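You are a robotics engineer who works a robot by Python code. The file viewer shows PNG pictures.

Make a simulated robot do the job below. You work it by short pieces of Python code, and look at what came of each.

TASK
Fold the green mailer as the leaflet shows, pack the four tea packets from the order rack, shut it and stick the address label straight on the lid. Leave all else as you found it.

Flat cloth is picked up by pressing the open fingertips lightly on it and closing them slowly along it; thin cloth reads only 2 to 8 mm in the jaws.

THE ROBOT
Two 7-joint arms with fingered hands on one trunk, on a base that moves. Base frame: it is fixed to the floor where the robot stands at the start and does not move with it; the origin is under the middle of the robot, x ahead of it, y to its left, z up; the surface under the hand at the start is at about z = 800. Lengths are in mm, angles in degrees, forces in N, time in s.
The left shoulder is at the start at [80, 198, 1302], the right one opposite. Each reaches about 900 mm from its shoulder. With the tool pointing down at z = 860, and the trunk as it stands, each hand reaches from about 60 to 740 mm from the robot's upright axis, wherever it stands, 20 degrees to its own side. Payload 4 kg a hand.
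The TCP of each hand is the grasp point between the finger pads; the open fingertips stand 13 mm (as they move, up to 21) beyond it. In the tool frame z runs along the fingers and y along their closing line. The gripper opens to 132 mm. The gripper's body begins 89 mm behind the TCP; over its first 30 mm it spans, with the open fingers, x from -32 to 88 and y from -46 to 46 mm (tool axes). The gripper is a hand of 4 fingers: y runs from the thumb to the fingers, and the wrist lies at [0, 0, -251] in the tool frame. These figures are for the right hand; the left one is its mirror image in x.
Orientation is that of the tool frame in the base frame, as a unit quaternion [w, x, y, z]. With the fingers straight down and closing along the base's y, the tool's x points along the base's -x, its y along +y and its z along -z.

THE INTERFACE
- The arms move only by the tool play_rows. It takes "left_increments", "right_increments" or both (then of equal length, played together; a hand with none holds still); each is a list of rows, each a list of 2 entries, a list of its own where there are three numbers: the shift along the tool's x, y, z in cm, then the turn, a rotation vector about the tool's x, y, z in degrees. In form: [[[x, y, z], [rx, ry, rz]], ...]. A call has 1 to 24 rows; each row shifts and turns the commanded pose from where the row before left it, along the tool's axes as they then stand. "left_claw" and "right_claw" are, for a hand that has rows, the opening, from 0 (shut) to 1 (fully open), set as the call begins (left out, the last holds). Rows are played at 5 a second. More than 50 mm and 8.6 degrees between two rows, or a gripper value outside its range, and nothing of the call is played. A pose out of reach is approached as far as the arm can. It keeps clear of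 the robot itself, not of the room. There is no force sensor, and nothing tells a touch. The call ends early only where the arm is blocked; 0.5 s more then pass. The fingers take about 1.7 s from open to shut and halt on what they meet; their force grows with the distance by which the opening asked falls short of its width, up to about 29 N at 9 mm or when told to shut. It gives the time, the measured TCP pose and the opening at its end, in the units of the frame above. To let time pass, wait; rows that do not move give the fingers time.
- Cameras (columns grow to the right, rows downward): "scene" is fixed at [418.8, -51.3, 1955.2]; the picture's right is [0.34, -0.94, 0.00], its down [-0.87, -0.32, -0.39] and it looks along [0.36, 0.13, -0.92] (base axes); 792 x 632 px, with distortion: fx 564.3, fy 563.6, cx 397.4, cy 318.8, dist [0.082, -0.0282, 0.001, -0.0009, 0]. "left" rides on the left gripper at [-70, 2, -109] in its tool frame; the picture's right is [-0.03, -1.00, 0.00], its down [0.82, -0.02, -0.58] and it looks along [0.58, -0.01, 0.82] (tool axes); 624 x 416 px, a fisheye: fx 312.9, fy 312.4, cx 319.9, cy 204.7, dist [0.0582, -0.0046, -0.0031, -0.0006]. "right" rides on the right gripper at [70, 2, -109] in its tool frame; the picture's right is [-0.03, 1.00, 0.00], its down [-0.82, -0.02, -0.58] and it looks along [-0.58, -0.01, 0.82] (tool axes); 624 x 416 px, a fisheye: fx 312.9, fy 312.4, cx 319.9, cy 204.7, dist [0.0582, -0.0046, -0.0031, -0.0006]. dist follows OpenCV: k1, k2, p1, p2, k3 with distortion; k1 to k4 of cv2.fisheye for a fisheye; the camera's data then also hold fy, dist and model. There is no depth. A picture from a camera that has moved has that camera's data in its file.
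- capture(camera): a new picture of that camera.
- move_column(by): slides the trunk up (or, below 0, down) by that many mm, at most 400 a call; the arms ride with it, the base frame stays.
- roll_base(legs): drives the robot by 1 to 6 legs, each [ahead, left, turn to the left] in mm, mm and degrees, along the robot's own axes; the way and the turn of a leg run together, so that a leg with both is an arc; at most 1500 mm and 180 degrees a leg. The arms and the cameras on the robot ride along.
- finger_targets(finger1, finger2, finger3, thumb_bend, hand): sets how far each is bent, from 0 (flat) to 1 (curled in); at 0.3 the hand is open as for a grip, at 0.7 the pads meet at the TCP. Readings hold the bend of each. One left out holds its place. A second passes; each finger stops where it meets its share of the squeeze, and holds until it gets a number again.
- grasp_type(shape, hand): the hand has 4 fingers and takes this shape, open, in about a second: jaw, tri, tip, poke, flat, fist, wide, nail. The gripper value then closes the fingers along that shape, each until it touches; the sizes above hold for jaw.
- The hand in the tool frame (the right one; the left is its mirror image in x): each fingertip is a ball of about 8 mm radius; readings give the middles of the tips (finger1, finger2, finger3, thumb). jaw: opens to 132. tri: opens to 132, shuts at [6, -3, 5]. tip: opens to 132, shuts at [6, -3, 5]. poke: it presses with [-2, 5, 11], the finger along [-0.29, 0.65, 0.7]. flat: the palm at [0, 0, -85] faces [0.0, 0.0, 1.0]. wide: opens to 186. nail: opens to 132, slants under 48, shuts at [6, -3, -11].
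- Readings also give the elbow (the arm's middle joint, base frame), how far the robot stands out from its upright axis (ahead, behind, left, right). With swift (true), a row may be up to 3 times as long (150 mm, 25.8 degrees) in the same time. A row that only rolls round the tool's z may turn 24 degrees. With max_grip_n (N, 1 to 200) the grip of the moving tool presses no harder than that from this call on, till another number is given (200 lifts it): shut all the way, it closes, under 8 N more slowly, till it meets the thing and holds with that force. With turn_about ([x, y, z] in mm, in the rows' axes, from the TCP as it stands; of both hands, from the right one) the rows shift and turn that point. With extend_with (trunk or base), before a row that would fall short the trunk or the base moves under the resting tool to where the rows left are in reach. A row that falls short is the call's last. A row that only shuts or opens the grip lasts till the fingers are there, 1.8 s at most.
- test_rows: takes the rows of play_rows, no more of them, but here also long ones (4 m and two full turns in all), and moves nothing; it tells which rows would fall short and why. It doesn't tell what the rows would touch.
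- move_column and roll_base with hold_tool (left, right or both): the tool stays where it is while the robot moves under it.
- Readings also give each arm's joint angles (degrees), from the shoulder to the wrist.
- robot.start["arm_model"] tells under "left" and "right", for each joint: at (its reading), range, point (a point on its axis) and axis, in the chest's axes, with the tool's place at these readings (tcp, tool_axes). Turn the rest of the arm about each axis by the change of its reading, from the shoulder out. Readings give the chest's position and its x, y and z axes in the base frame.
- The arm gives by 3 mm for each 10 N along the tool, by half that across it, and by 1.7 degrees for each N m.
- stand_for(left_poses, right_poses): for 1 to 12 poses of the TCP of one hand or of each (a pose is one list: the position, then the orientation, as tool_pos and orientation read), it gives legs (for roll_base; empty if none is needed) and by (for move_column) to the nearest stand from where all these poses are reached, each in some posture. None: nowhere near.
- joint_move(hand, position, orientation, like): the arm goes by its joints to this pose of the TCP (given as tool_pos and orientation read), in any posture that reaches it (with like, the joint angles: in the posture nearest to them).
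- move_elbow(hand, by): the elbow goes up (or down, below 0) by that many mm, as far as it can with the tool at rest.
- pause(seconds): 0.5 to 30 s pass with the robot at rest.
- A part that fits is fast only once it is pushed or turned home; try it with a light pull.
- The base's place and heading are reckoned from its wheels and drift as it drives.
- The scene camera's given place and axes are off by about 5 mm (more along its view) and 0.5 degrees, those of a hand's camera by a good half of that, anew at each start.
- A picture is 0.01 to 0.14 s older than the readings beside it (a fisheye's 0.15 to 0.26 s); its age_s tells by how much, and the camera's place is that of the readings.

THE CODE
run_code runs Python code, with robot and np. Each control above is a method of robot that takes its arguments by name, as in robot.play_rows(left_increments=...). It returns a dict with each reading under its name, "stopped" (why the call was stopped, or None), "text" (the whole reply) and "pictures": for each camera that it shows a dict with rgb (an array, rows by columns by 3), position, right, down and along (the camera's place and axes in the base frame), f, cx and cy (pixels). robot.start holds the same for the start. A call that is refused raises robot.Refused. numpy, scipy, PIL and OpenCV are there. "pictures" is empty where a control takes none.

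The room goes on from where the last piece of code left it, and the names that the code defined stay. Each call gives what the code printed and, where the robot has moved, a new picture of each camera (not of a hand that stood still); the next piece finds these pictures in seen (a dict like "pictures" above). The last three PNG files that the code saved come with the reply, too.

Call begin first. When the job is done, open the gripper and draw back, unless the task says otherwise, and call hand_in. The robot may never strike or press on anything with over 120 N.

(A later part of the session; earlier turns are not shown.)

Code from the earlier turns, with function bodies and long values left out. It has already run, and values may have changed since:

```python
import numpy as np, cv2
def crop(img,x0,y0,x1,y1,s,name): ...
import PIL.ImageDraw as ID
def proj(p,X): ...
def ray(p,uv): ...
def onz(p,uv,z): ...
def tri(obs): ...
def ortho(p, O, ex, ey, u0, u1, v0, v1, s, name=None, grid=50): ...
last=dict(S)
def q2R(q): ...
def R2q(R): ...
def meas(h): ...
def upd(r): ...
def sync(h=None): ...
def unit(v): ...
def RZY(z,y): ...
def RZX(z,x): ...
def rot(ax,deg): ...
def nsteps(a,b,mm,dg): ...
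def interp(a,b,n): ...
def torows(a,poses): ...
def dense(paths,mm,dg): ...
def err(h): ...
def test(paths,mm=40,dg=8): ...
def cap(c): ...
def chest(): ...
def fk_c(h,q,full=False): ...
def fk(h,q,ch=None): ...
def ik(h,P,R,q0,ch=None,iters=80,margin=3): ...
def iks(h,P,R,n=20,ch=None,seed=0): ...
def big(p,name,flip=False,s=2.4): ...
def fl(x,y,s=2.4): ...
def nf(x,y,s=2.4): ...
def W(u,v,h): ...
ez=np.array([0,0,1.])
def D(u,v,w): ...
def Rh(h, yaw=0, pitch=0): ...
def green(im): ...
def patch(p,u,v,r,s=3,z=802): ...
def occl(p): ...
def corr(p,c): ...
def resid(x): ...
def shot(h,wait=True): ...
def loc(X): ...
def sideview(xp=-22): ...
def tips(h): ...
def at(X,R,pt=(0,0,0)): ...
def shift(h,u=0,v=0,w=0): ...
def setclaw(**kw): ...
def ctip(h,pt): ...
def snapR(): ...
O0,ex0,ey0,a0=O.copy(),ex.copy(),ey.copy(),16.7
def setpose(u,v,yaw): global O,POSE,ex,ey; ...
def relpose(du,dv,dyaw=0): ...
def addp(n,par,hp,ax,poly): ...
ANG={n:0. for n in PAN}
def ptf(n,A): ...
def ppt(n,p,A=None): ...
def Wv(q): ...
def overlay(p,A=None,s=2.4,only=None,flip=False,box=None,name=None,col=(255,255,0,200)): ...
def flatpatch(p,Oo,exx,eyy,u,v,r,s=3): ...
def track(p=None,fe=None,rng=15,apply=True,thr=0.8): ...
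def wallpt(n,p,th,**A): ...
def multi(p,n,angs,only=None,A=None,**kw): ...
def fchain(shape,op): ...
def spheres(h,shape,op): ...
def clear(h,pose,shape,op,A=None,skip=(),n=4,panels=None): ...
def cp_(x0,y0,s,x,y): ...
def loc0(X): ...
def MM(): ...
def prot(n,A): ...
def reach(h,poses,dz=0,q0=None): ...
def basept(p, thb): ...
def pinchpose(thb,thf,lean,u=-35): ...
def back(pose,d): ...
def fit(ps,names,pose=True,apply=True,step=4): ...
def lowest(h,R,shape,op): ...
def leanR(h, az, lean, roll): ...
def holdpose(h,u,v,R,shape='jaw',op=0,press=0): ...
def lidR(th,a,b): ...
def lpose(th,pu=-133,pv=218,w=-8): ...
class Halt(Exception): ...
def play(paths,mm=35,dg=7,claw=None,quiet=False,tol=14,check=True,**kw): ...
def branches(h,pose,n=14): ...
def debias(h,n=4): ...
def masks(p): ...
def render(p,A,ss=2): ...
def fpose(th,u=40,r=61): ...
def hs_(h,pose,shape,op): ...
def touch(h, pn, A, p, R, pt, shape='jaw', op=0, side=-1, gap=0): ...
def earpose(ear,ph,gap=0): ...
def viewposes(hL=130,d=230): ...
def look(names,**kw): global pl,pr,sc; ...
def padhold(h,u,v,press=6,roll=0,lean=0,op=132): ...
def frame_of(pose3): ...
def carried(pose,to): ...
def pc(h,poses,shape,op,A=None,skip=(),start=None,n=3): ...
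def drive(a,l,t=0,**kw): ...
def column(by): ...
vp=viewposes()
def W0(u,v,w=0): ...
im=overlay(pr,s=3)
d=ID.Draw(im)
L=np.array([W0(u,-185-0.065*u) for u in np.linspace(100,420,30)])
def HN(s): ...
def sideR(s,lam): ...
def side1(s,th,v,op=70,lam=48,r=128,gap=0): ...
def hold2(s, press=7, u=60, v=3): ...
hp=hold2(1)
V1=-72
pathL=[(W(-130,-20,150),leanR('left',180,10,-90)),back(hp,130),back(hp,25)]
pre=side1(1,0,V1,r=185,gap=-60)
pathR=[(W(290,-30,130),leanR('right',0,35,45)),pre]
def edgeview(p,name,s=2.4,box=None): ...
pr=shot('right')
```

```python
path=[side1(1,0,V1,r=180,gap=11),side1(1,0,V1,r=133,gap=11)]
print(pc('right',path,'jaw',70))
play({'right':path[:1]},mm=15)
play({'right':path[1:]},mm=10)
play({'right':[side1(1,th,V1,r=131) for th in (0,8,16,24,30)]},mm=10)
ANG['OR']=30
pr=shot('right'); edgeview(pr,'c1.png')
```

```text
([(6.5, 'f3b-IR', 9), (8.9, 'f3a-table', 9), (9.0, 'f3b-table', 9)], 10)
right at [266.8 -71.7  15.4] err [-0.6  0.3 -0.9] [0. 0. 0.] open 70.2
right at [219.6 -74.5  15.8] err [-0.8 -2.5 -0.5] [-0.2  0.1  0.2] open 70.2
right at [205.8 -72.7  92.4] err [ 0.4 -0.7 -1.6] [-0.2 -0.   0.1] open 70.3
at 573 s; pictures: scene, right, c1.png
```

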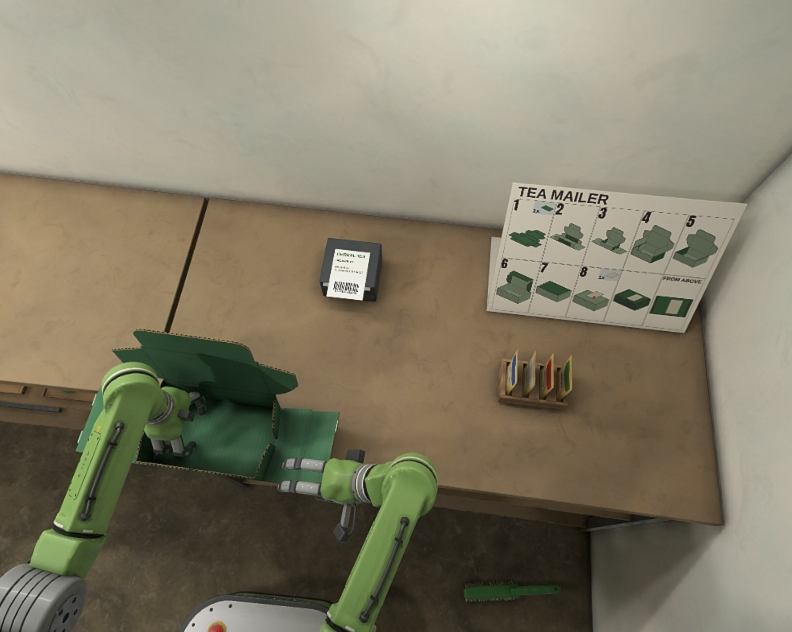

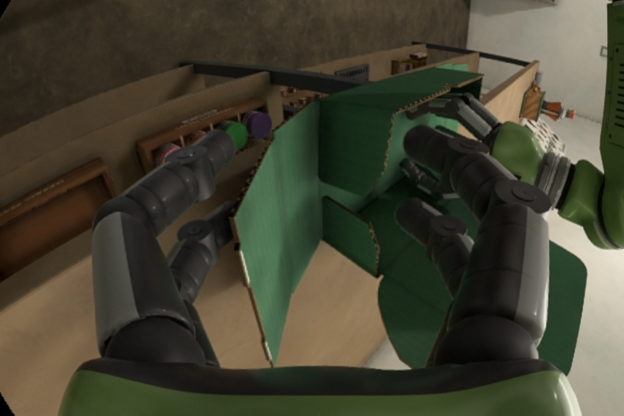

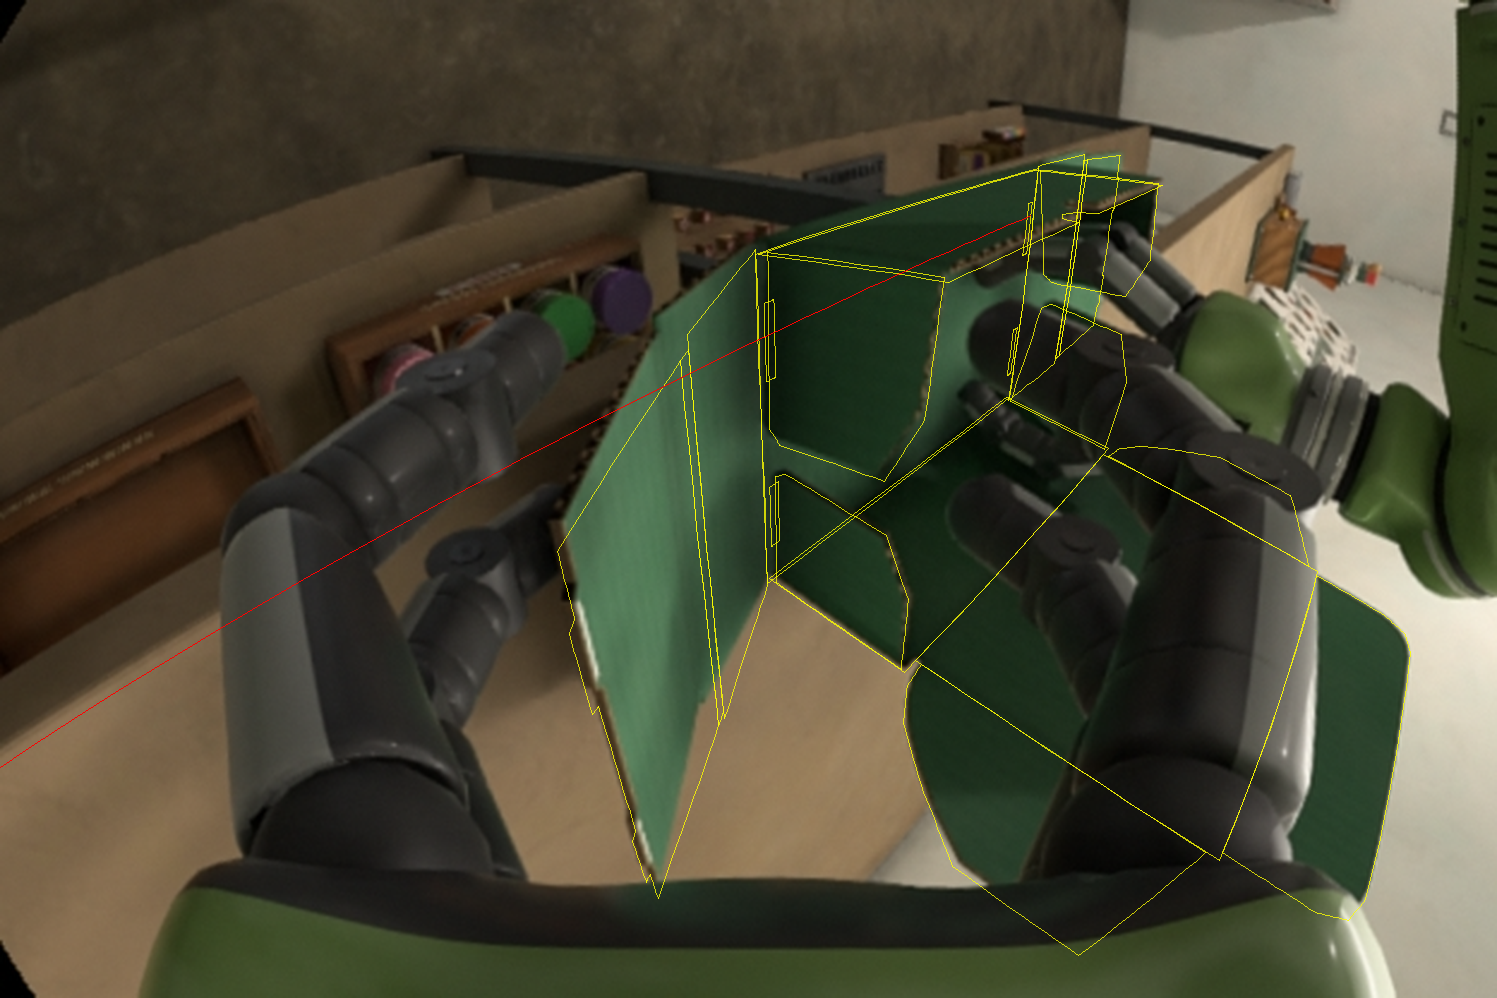

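```python
path=[side1(1,th,v,r=r) for th,v,r in ((36,-64,125),(44,-54,119),(52,-44,115),(60,-36,112),(68,-30,112),(76,-30,112))]
play({'right':path},mm=10)
ANG.update(OR=68,SR=10,IR=10)
pr=shot('right'); edgeview(pr,'c1.png')
pl=shot('left',False); overlay(pl,s=2,name='c2.png')
```

```text
right at [123.4 -30.6 141.3] err [ 0.2 -0.6 -1.5] [-0.2 -0.1  0. ] open 70.1
at 577 s; pictures: scene, right, c1.png, c2.png
```

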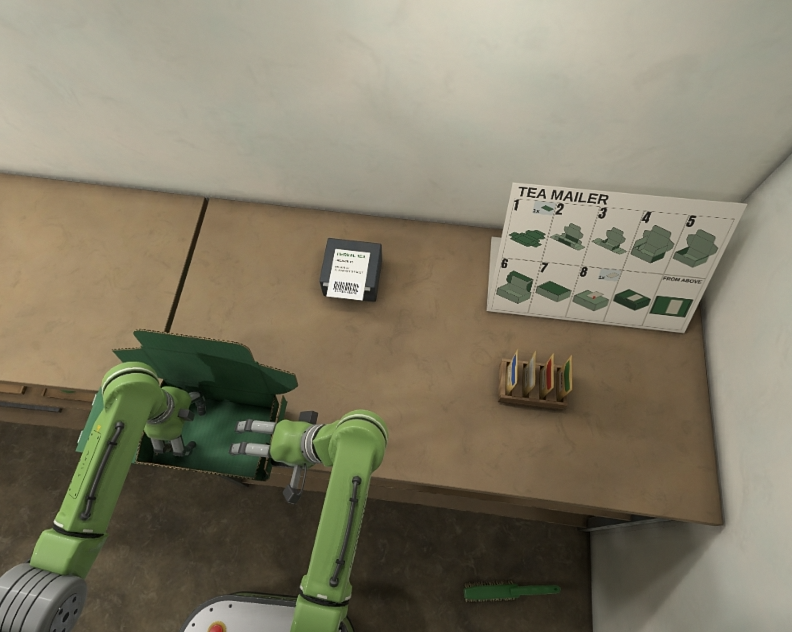

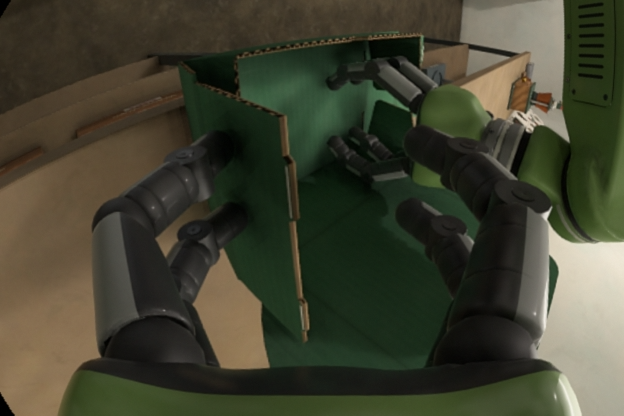

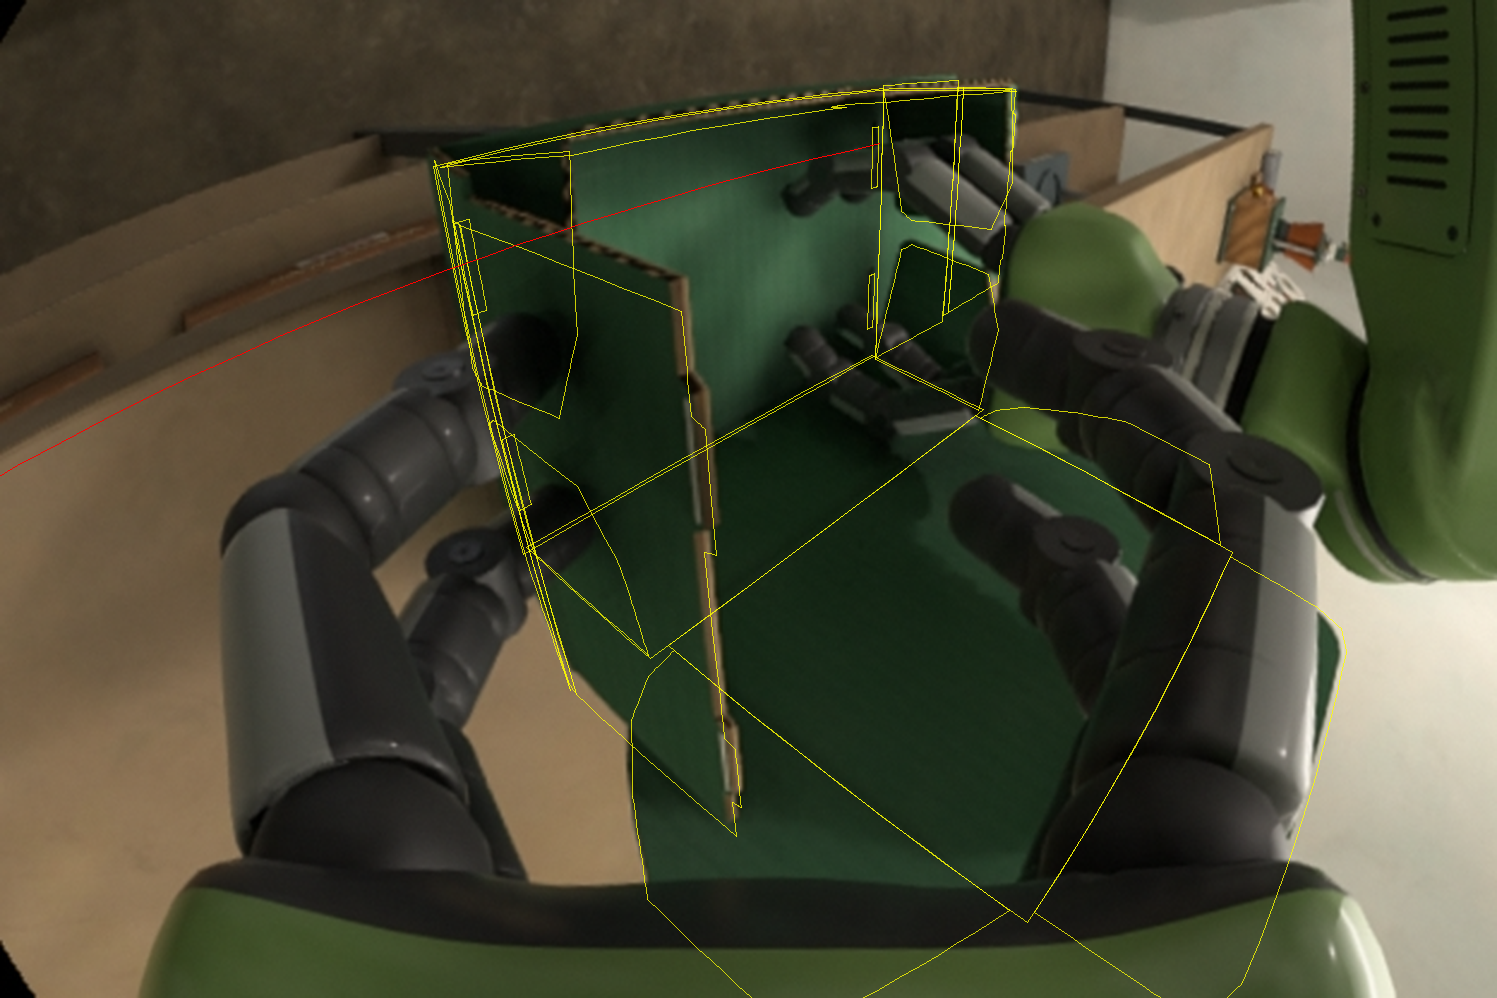

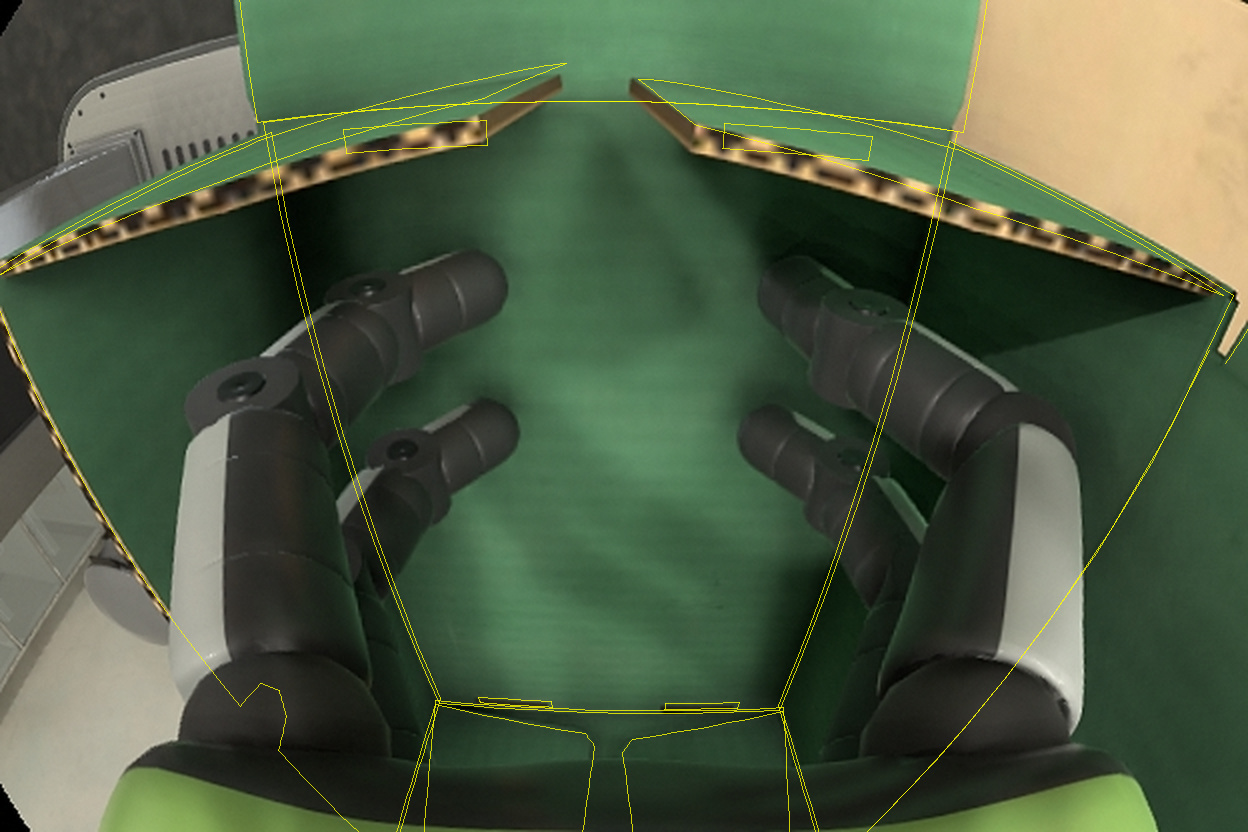

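```python
path=[side1(1,th,-30,r=r) for th,r in ((82,110),(88,108),(94,106),(99,104))]
play({'right':path},mm=8)
ANG.update(OR=88,SR=15,IR=15,FR=90,BR=90)
pr=shot('right'); edgeview(pr,'c1.png')
play({'right':[side1(1,th,-30,r=112) for th in (85,70,55,42)]},mm=12)
play({'right':[side1(1,40,-30,r=170,gap=10)]},mm=20)
ANG.update(OR=52,SR=3,IR=3,FR=84,BR=84)
pr=shot('right'); edgeview(pr,'c2.png')
```

```text
right at [ 81.6 -30.  140.9] err [ 1.5 -0.   0.5] [-0.5 -0.1 -0.1] open 69.9
right at [175.5 -30.6 103.8] err [-1.1 -0.6 -0.8] [-0.1 -0.   0.2] open 69.9
right at [230.5 -28.4 130.3] err [ 0.6  1.6 -0.7] [-0.1  0.   0.1] open 69.9
at 584 s; pictures: scene, right, c1.png, c2.png
```

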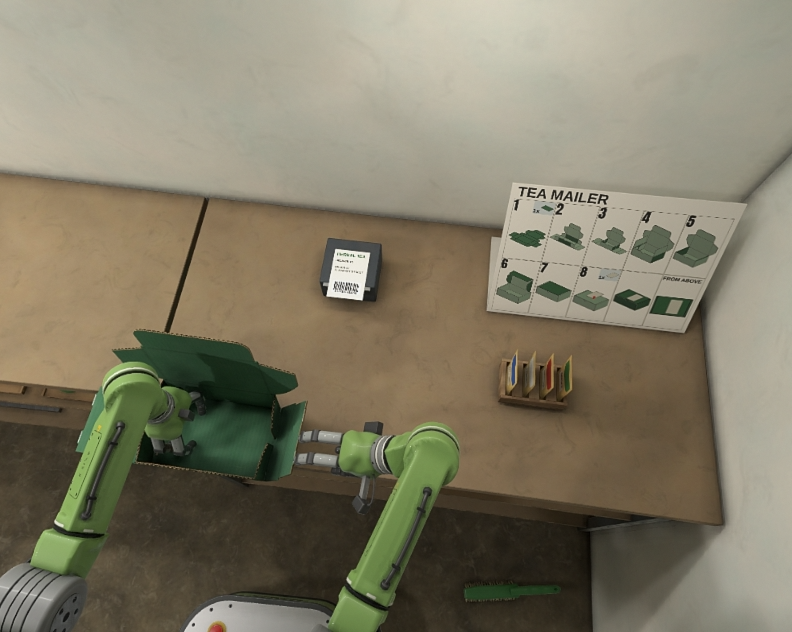

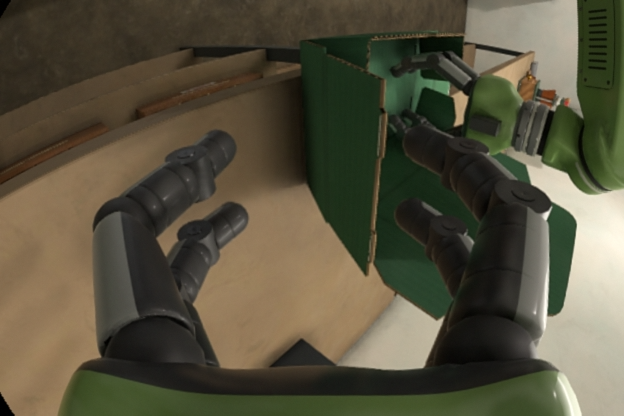

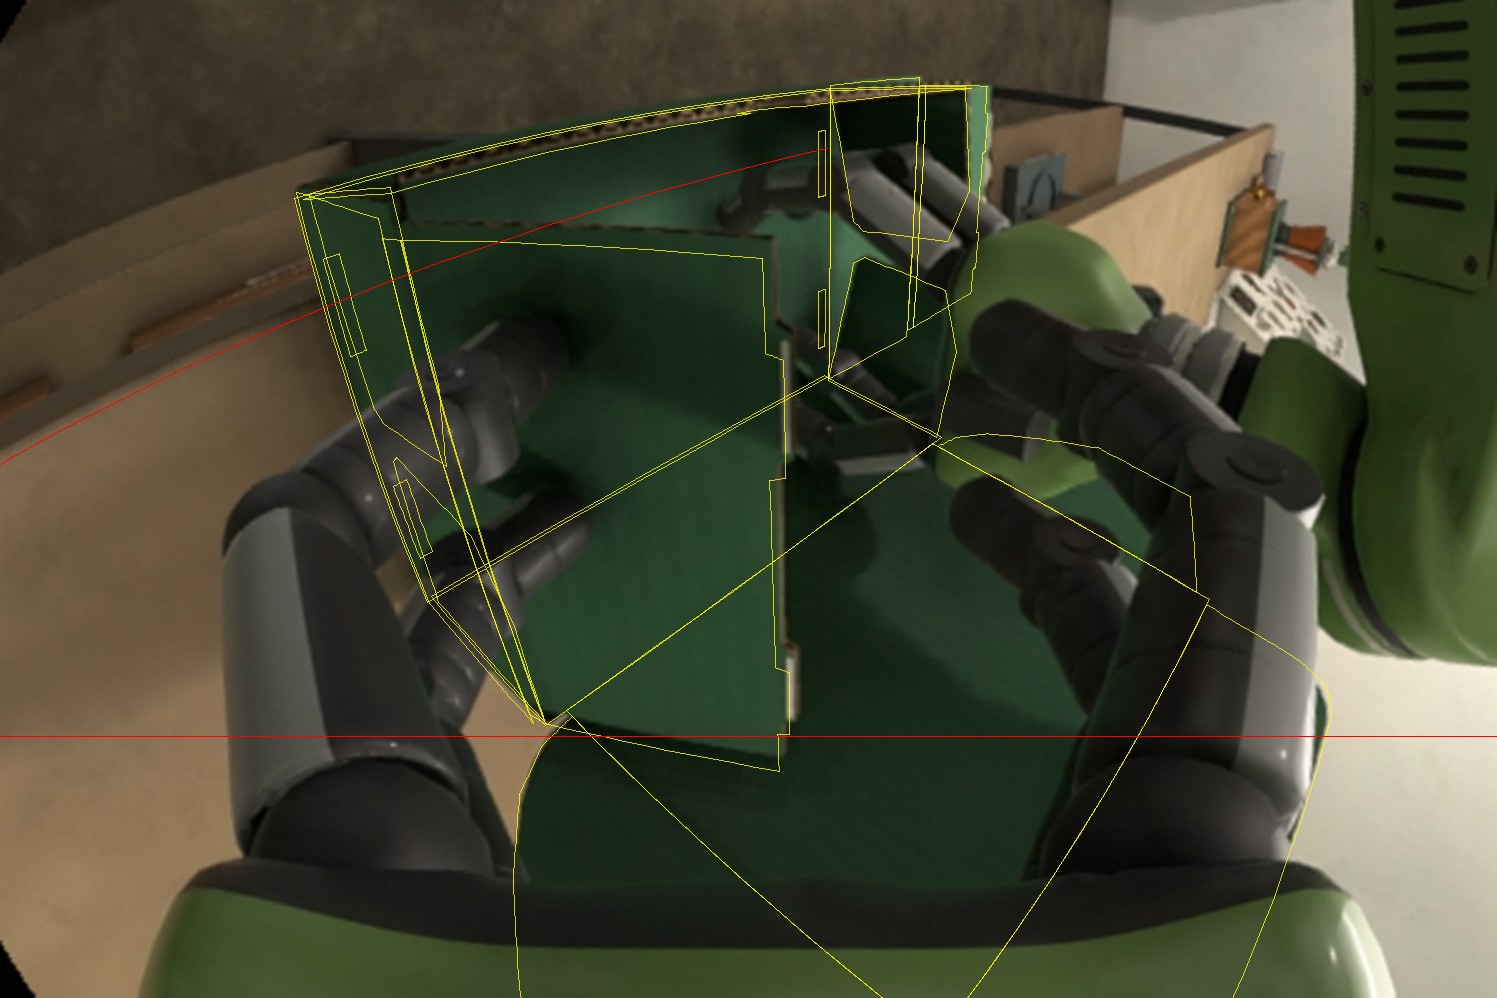

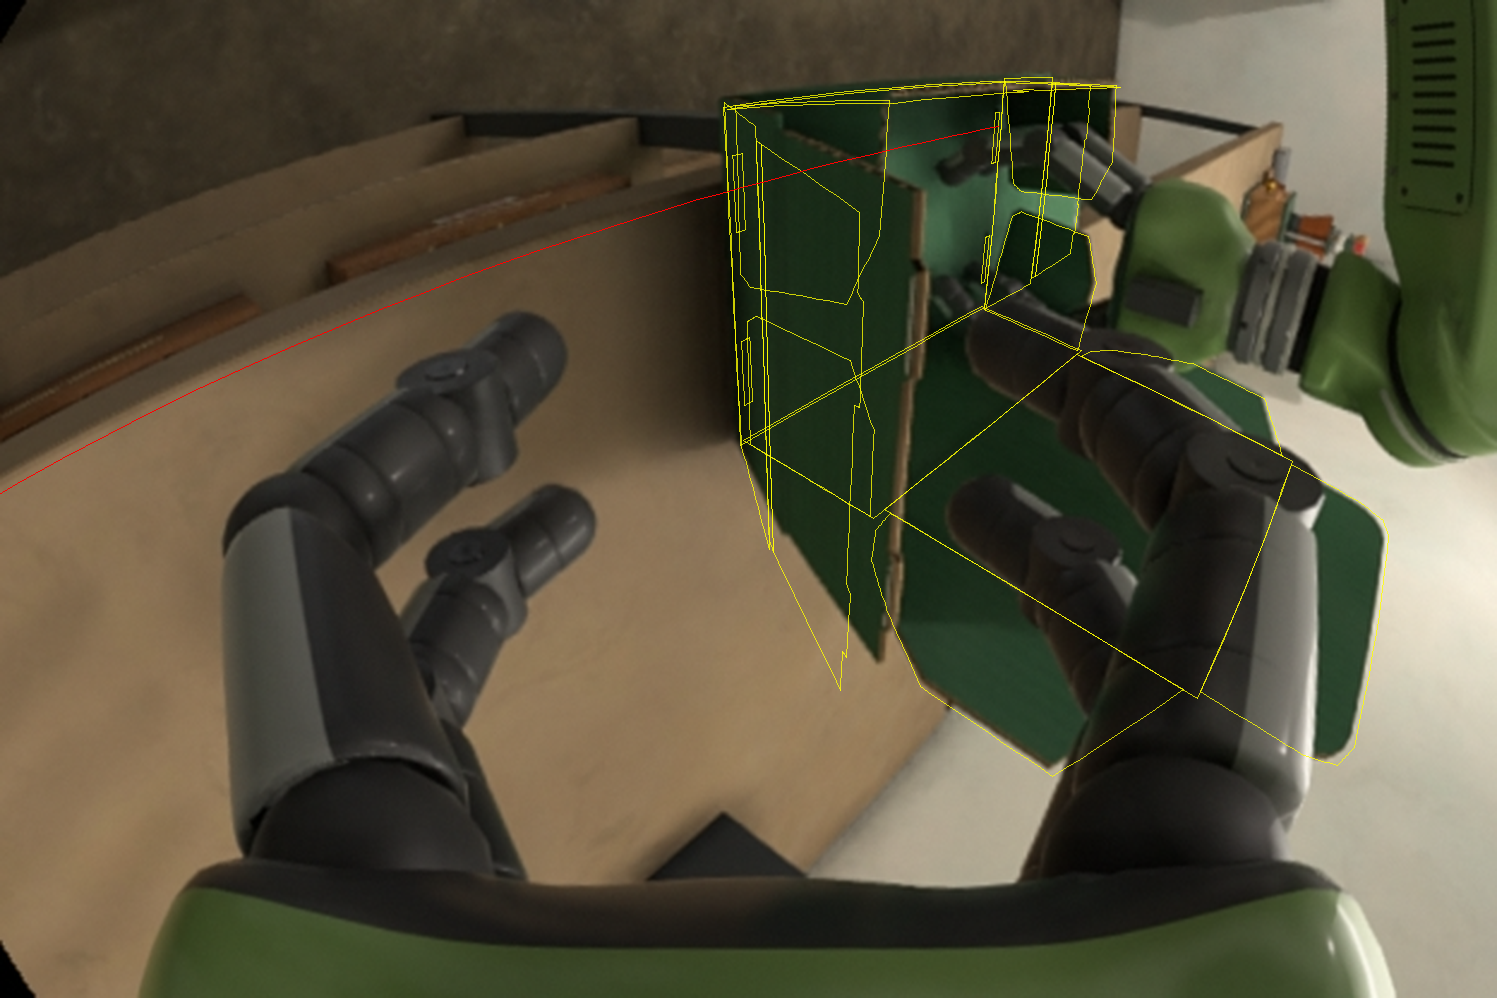

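```python
ANG.update(OR=60,SR=4,IR=4)
play({'left':[back(hp,25)]},mm=10)
pathL=[back(hp,130),(W(-130,-20,150),leanR('left',180,10,-90))]
print(pc('left',pathL,'jaw',50))
play({'left':pathL})
pathR=[shift('right',90,0,50),(W(370,-10,190),leanR('right',0,25,90))]
print(pc('right',pathR,'jaw',70))
play({'right':pathR})
drive(0,110)
vp={'left':viewposes()['left'],'right':[(W(250,0,190),leanR('right',0,20,90))]}
print(pc('left',vp['left'],'jaw',132),pc('right',vp['right'],'jaw',132))
play(vp,claw={'left':1,'right':1})
debias('left'); debias('right'); play(vp)
look(['B','OR','IR'])
```

```text
left at [-59.    3.8  33.9] err [1.  0.8 0.9] [-0.1 -0.2  0. ] open 51.0
([(13.2, 'f3a-lid', 0), (13.2, 'tha-lid', 0), (15.0, 'f3b-lid', 0)], 16)
left at [-129.9  -20.9  151.4] err [ 0.1 -0.9  1.4] [ 0.1 -0.4  0.1] open 50.6
([(31.9, 'f1tip-IR', 0), (34.3, 'f2tip-IR', 0), (37.7, 'f1c-IR', 0)], 33)
right at [369.   -9.5 189.6] err [-1.   0.5 -0.4] [-0.2  0.3  0.1] open 69.9
base [-23.8, 278.4, 14.0] chest [-4.9, 284.9, 1300.8]
([(40.1, 'f3tip-WL', 3), (42.6, 'f3c-WL', 3), (46.5, 'f3b-WL', 3)], 4) ([(61.7, 'f3tip-WR', 1), (65.0, 'f3c-WR', 1), (70.7, 'f2tip-IR', 1)], 2)
left at [-2.274e+02 -1.000e-01  1.306e+02] err [ 2.5 -0.1  0.6] [0.2 0.1 0.1] open 102.9
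right at [251.5   1.5 190.8] err [1.4 1.5 0.8] [0.  0.5 0.1] open 121.0
debias left [ 0.5 -0.7  0.1] [0.6 0.7 0.8]
debias right [ 2.7 -0.6 -0.2] [0.3 0.9 0.6]
left at [-229.1   -0.9  130. ] err [ 0.8 -0.9  0. ] [-0.2 -0.3  0.2] open 131.8
right at [249.6   0.7 190.3] err [-0.5  0.7  0.3] [-0.1 -0.3  0.1] open 131.1
fit {'B': (82.8, 0.1), 'OR': (59.1, 0.2), 'IR': (0.4, 0.4), 'u': (16.6, 0.2), 'v': (-144.7, 0.2), 'yaw': (-5.0, 0.1)}
at 602 s; pictures: scene, right, left, a.png, b.png
```

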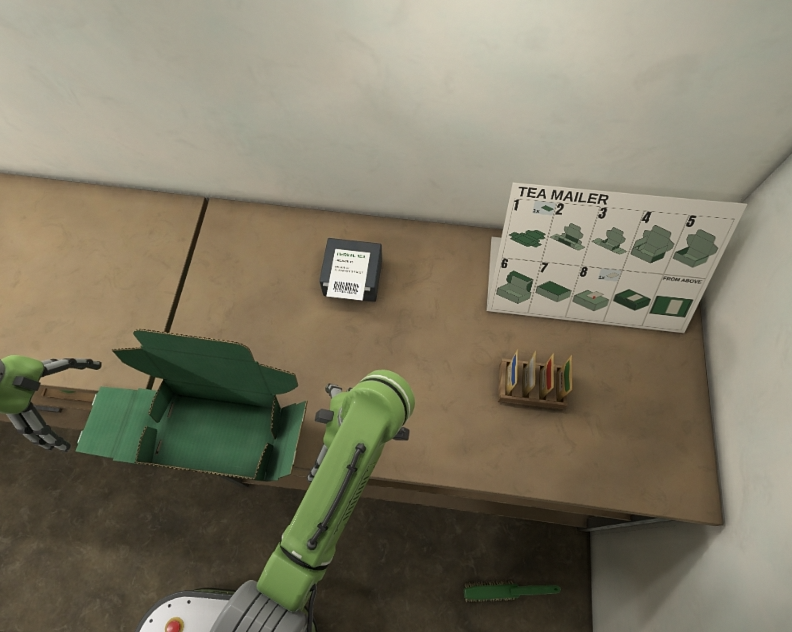

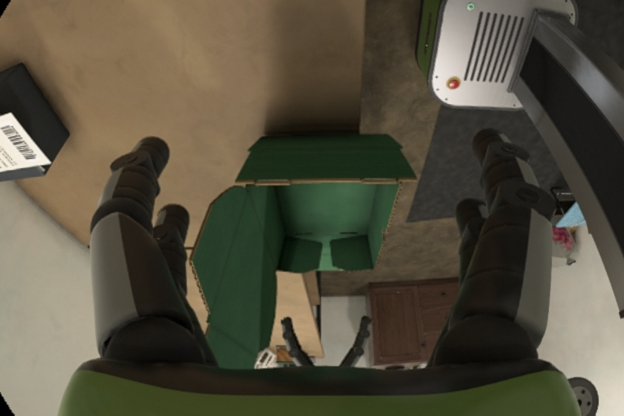

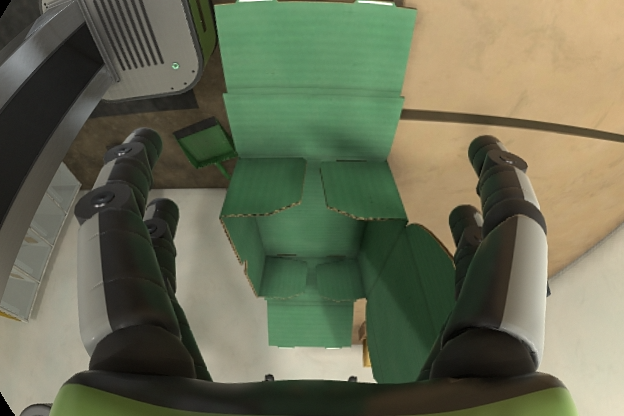

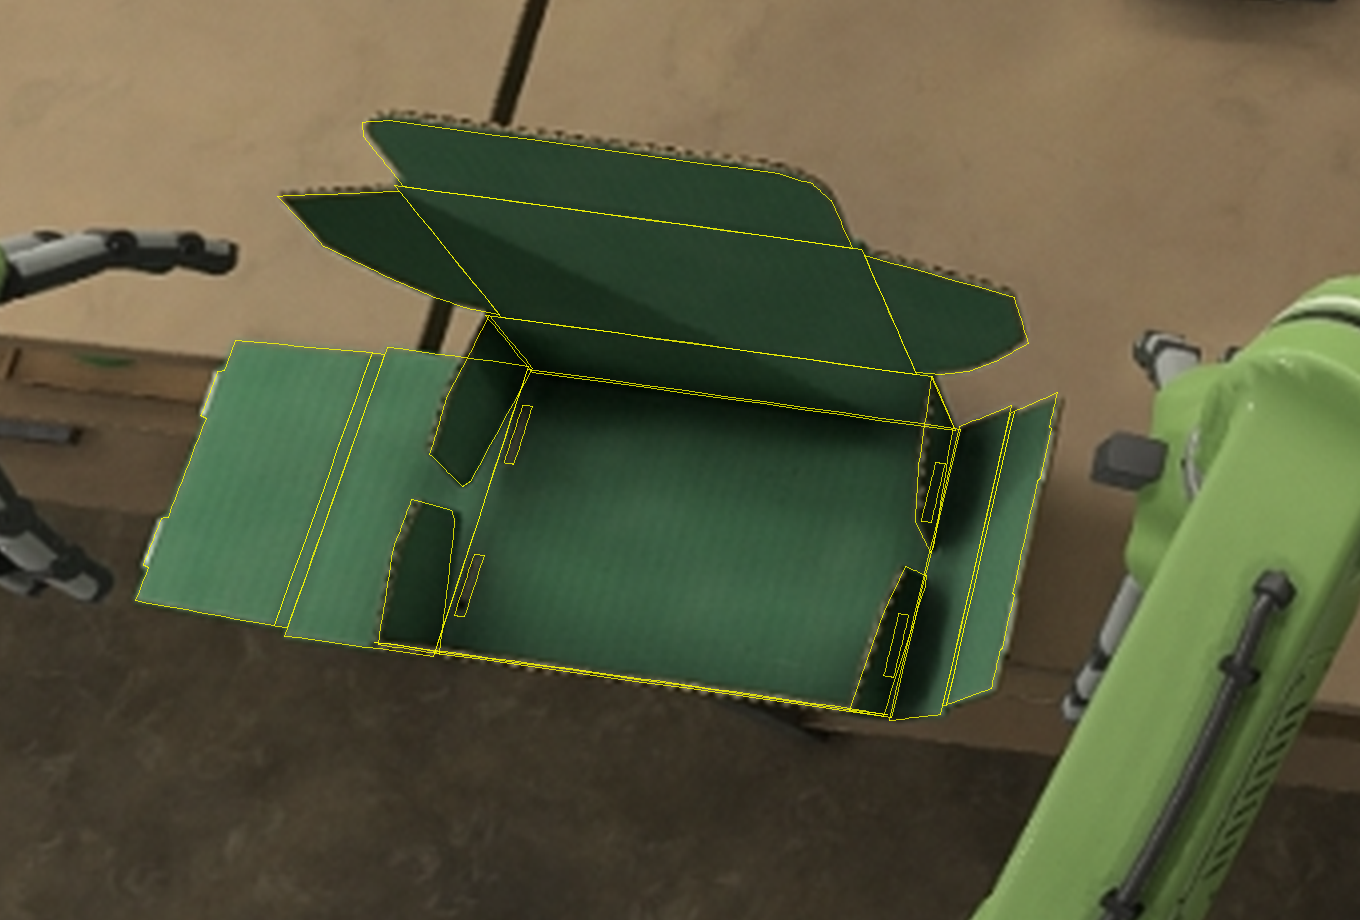

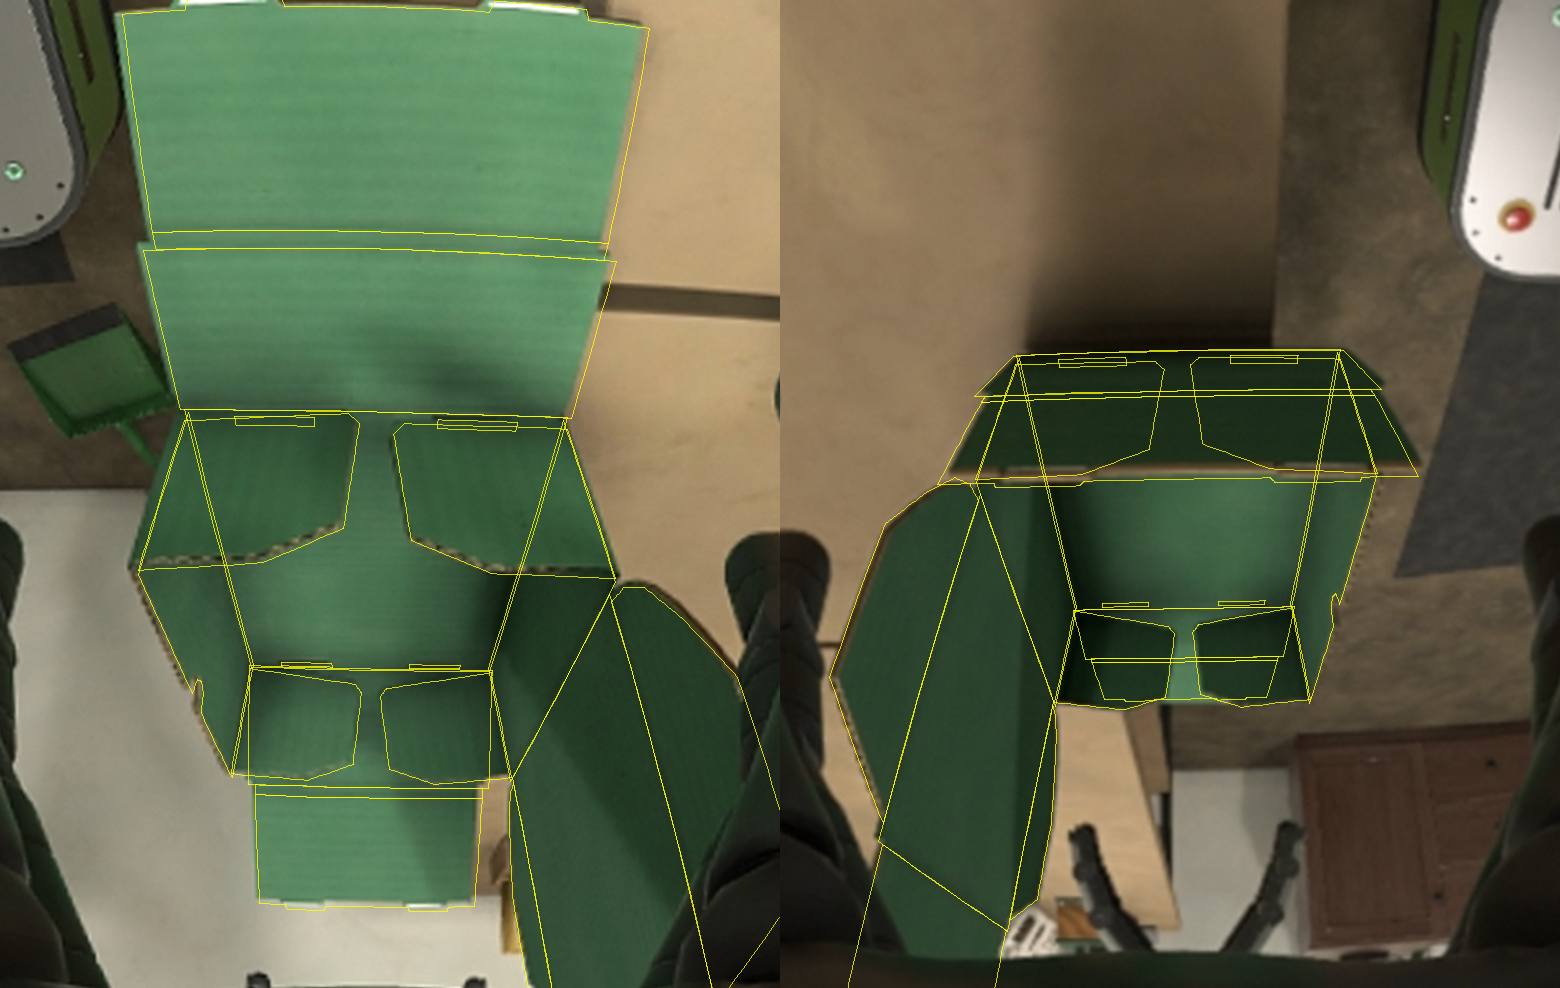

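```python
relpose(0,-1.5); ANG.update(SR=2,IR=1,OR=58.5)
setclaw(right=50/132,left=70/132); upd(robot.pause(seconds=1))
hp=hold2(-1,u=52,v=2)
pathR=[(W(140,-15,185),leanR('right',0,8,90)),(W(52,-10,180),hp[1]),back(hp,110),back(hp,25)]
c=pc('right',pathR,'jaw',50); print(c); assert c[0][0][0]>7
V1=-20
pathL=[(W(-280,-20,130),leanR('left',180,35,-45)),side1(-1,0,V1,r=185,gap=-60),side1(-1,0,V1,r=180,gap=12)]
c=pc('left',pathL,'jaw',70); print(c); assert c[0][0][0]>7
play({'right':pathR})
play({'left':pathL[:2]})
play({'right':[hp]},mm=6)
pl=shot('left'); overlay(pl,s=2,name='c1.png')
print(last['left_joint angles'],last['right_joint angles'])
```

```text
([(12.8, 'f3a-lid', 31), (12.8, 'tha-lid', 31), (12.9, 'f3a-B', 31)], 32)
([(21.9, 'thtip-IL', 28), (24.9, 'f3tip-IL', 28), (28.6, 'thc-IL', 28)], 31)
right at [54.5  4.5 35. ] err [2.5 2.4 2. ] [-0.1 -0.3  0. ] open 51.2
left at [-273.   -20.3   87.1] err [-0.6 -0.3 -0.2] [ 0.1 -0.  -0.3] open 69.9
right at [50.5  4.1 16.9] err [-1.5  2.1  8.9] [ 0.1 -0.1 -0.1] open 51.7
[25.2, 9.4, 63.8, 13.3, 95.6, -137.0, -60.8] [-11.8, -1.0, 58.0, 41.1, 41.0, -120.3, -124.6]
at 614 s; pictures: scene, right, left, c1.png
```

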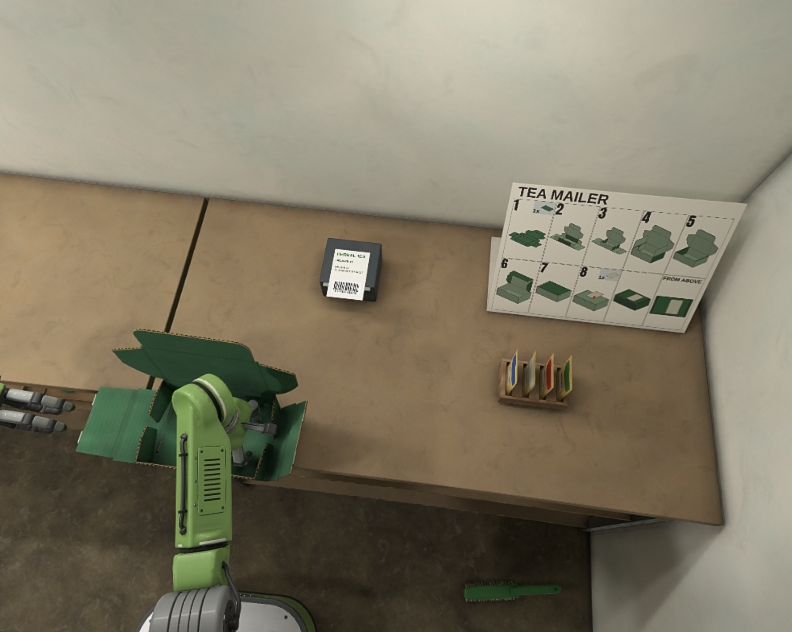

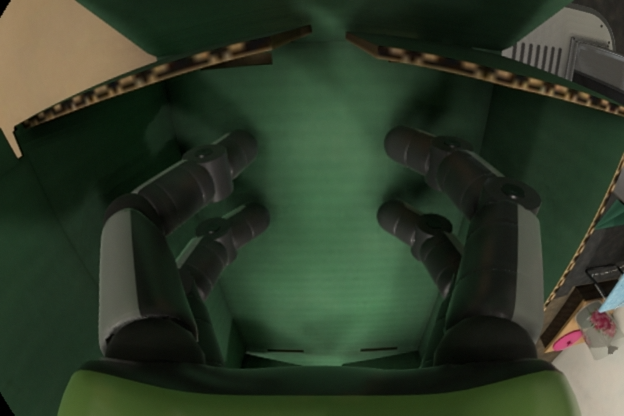

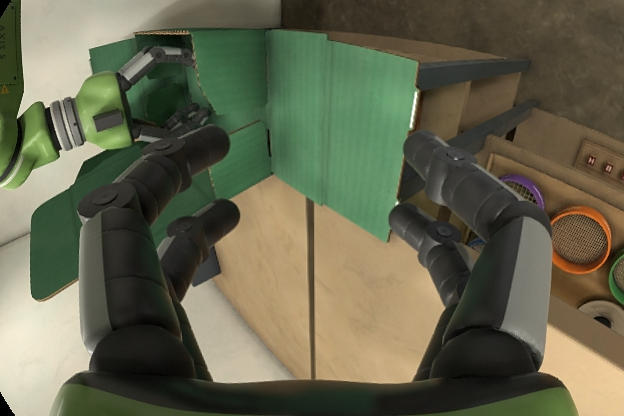

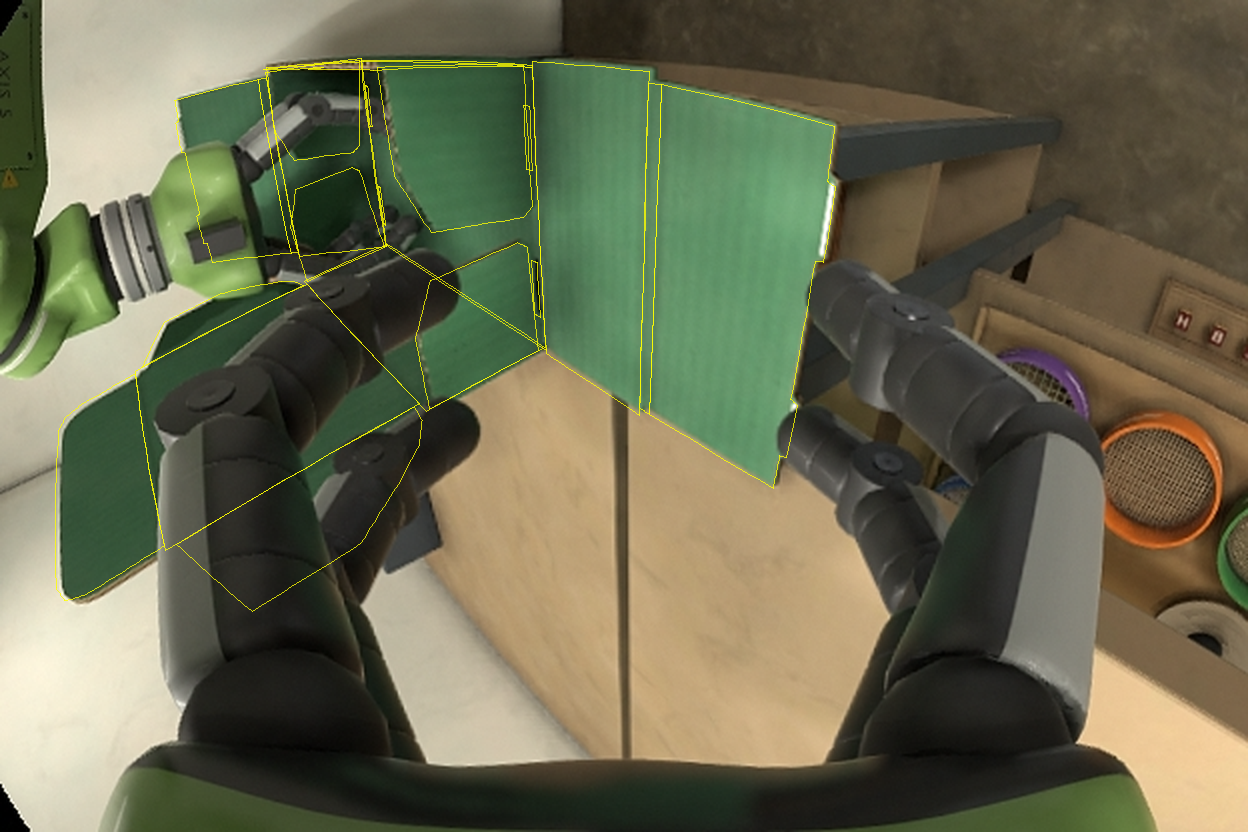

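```python
p1=[side1(-1,0,V1,r=180,gap=12),side1(-1,0,V1,r=131,gap=12)]
p2=[side1(-1,th,V1,r=r) for th,r in ((0,131),(8,130),(16,128),(24,125),(32,121),(40,117),(50,114),(60,112),(68,112),(76,112),(82,110),(88,108),(94,106),(99,104))]
print(test({'left':p1+p2}))
play({'left':p1[:1]},mm=15)
play({'left':p1[1:]},mm=10)
play({'left':p2},mm=10)
ANG.update(OL=89,SL=15,IL=15,FL=90,BL=90)
pl=shot('left'); overlay(pl,s=2,name='c1.png')
play({'left':[side1(-1,th,V1,r=112) for th in (85,70,55,45)]},mm=12)
play({'left':[side1(-1,42,V1,r=170,gap=10)]},mm=20)
ANG.update(OL=59,SL=2,IL=1,FL=84,BL=84)
pl=shot('left'); overlay(pl,s=2,name='c2.png')
```

```text
every row is in reach
left fingertips at the last pose, as now bent (base frame): [[472.0, 405.0, 970.0], [508.0, 413.0, 970.0], [496.0, 469.0, 906.0], [461.0, 462.0, 905.0]]
left at [-268.8  -19.5   16.7] err [-1.3  0.6  1.4] [-0.  -0.1 -0.3] open 69.9
left at [-217.7  -18.5   16.1] err [0.7 1.5 0.8] [ 0.1 -0.1 -0.4] open 69.9
left at [-80.4 -18.  143.7] err [-0.3  2.   3.3] [ 0.4 -0.2  0.1] open 70.4
left at [-172.4  -19.4  110.1] err [0.6 0.6 1. ] [-0.2 -0.1 -0.1] open 69.8
left at [-225.7  -19.2  137. ] err [0.8 0.8 1.1] [-0.2 -0.2 -0.2] open 69.8
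at 629 s; pictures: scene, left, c1.png, c2.png
```

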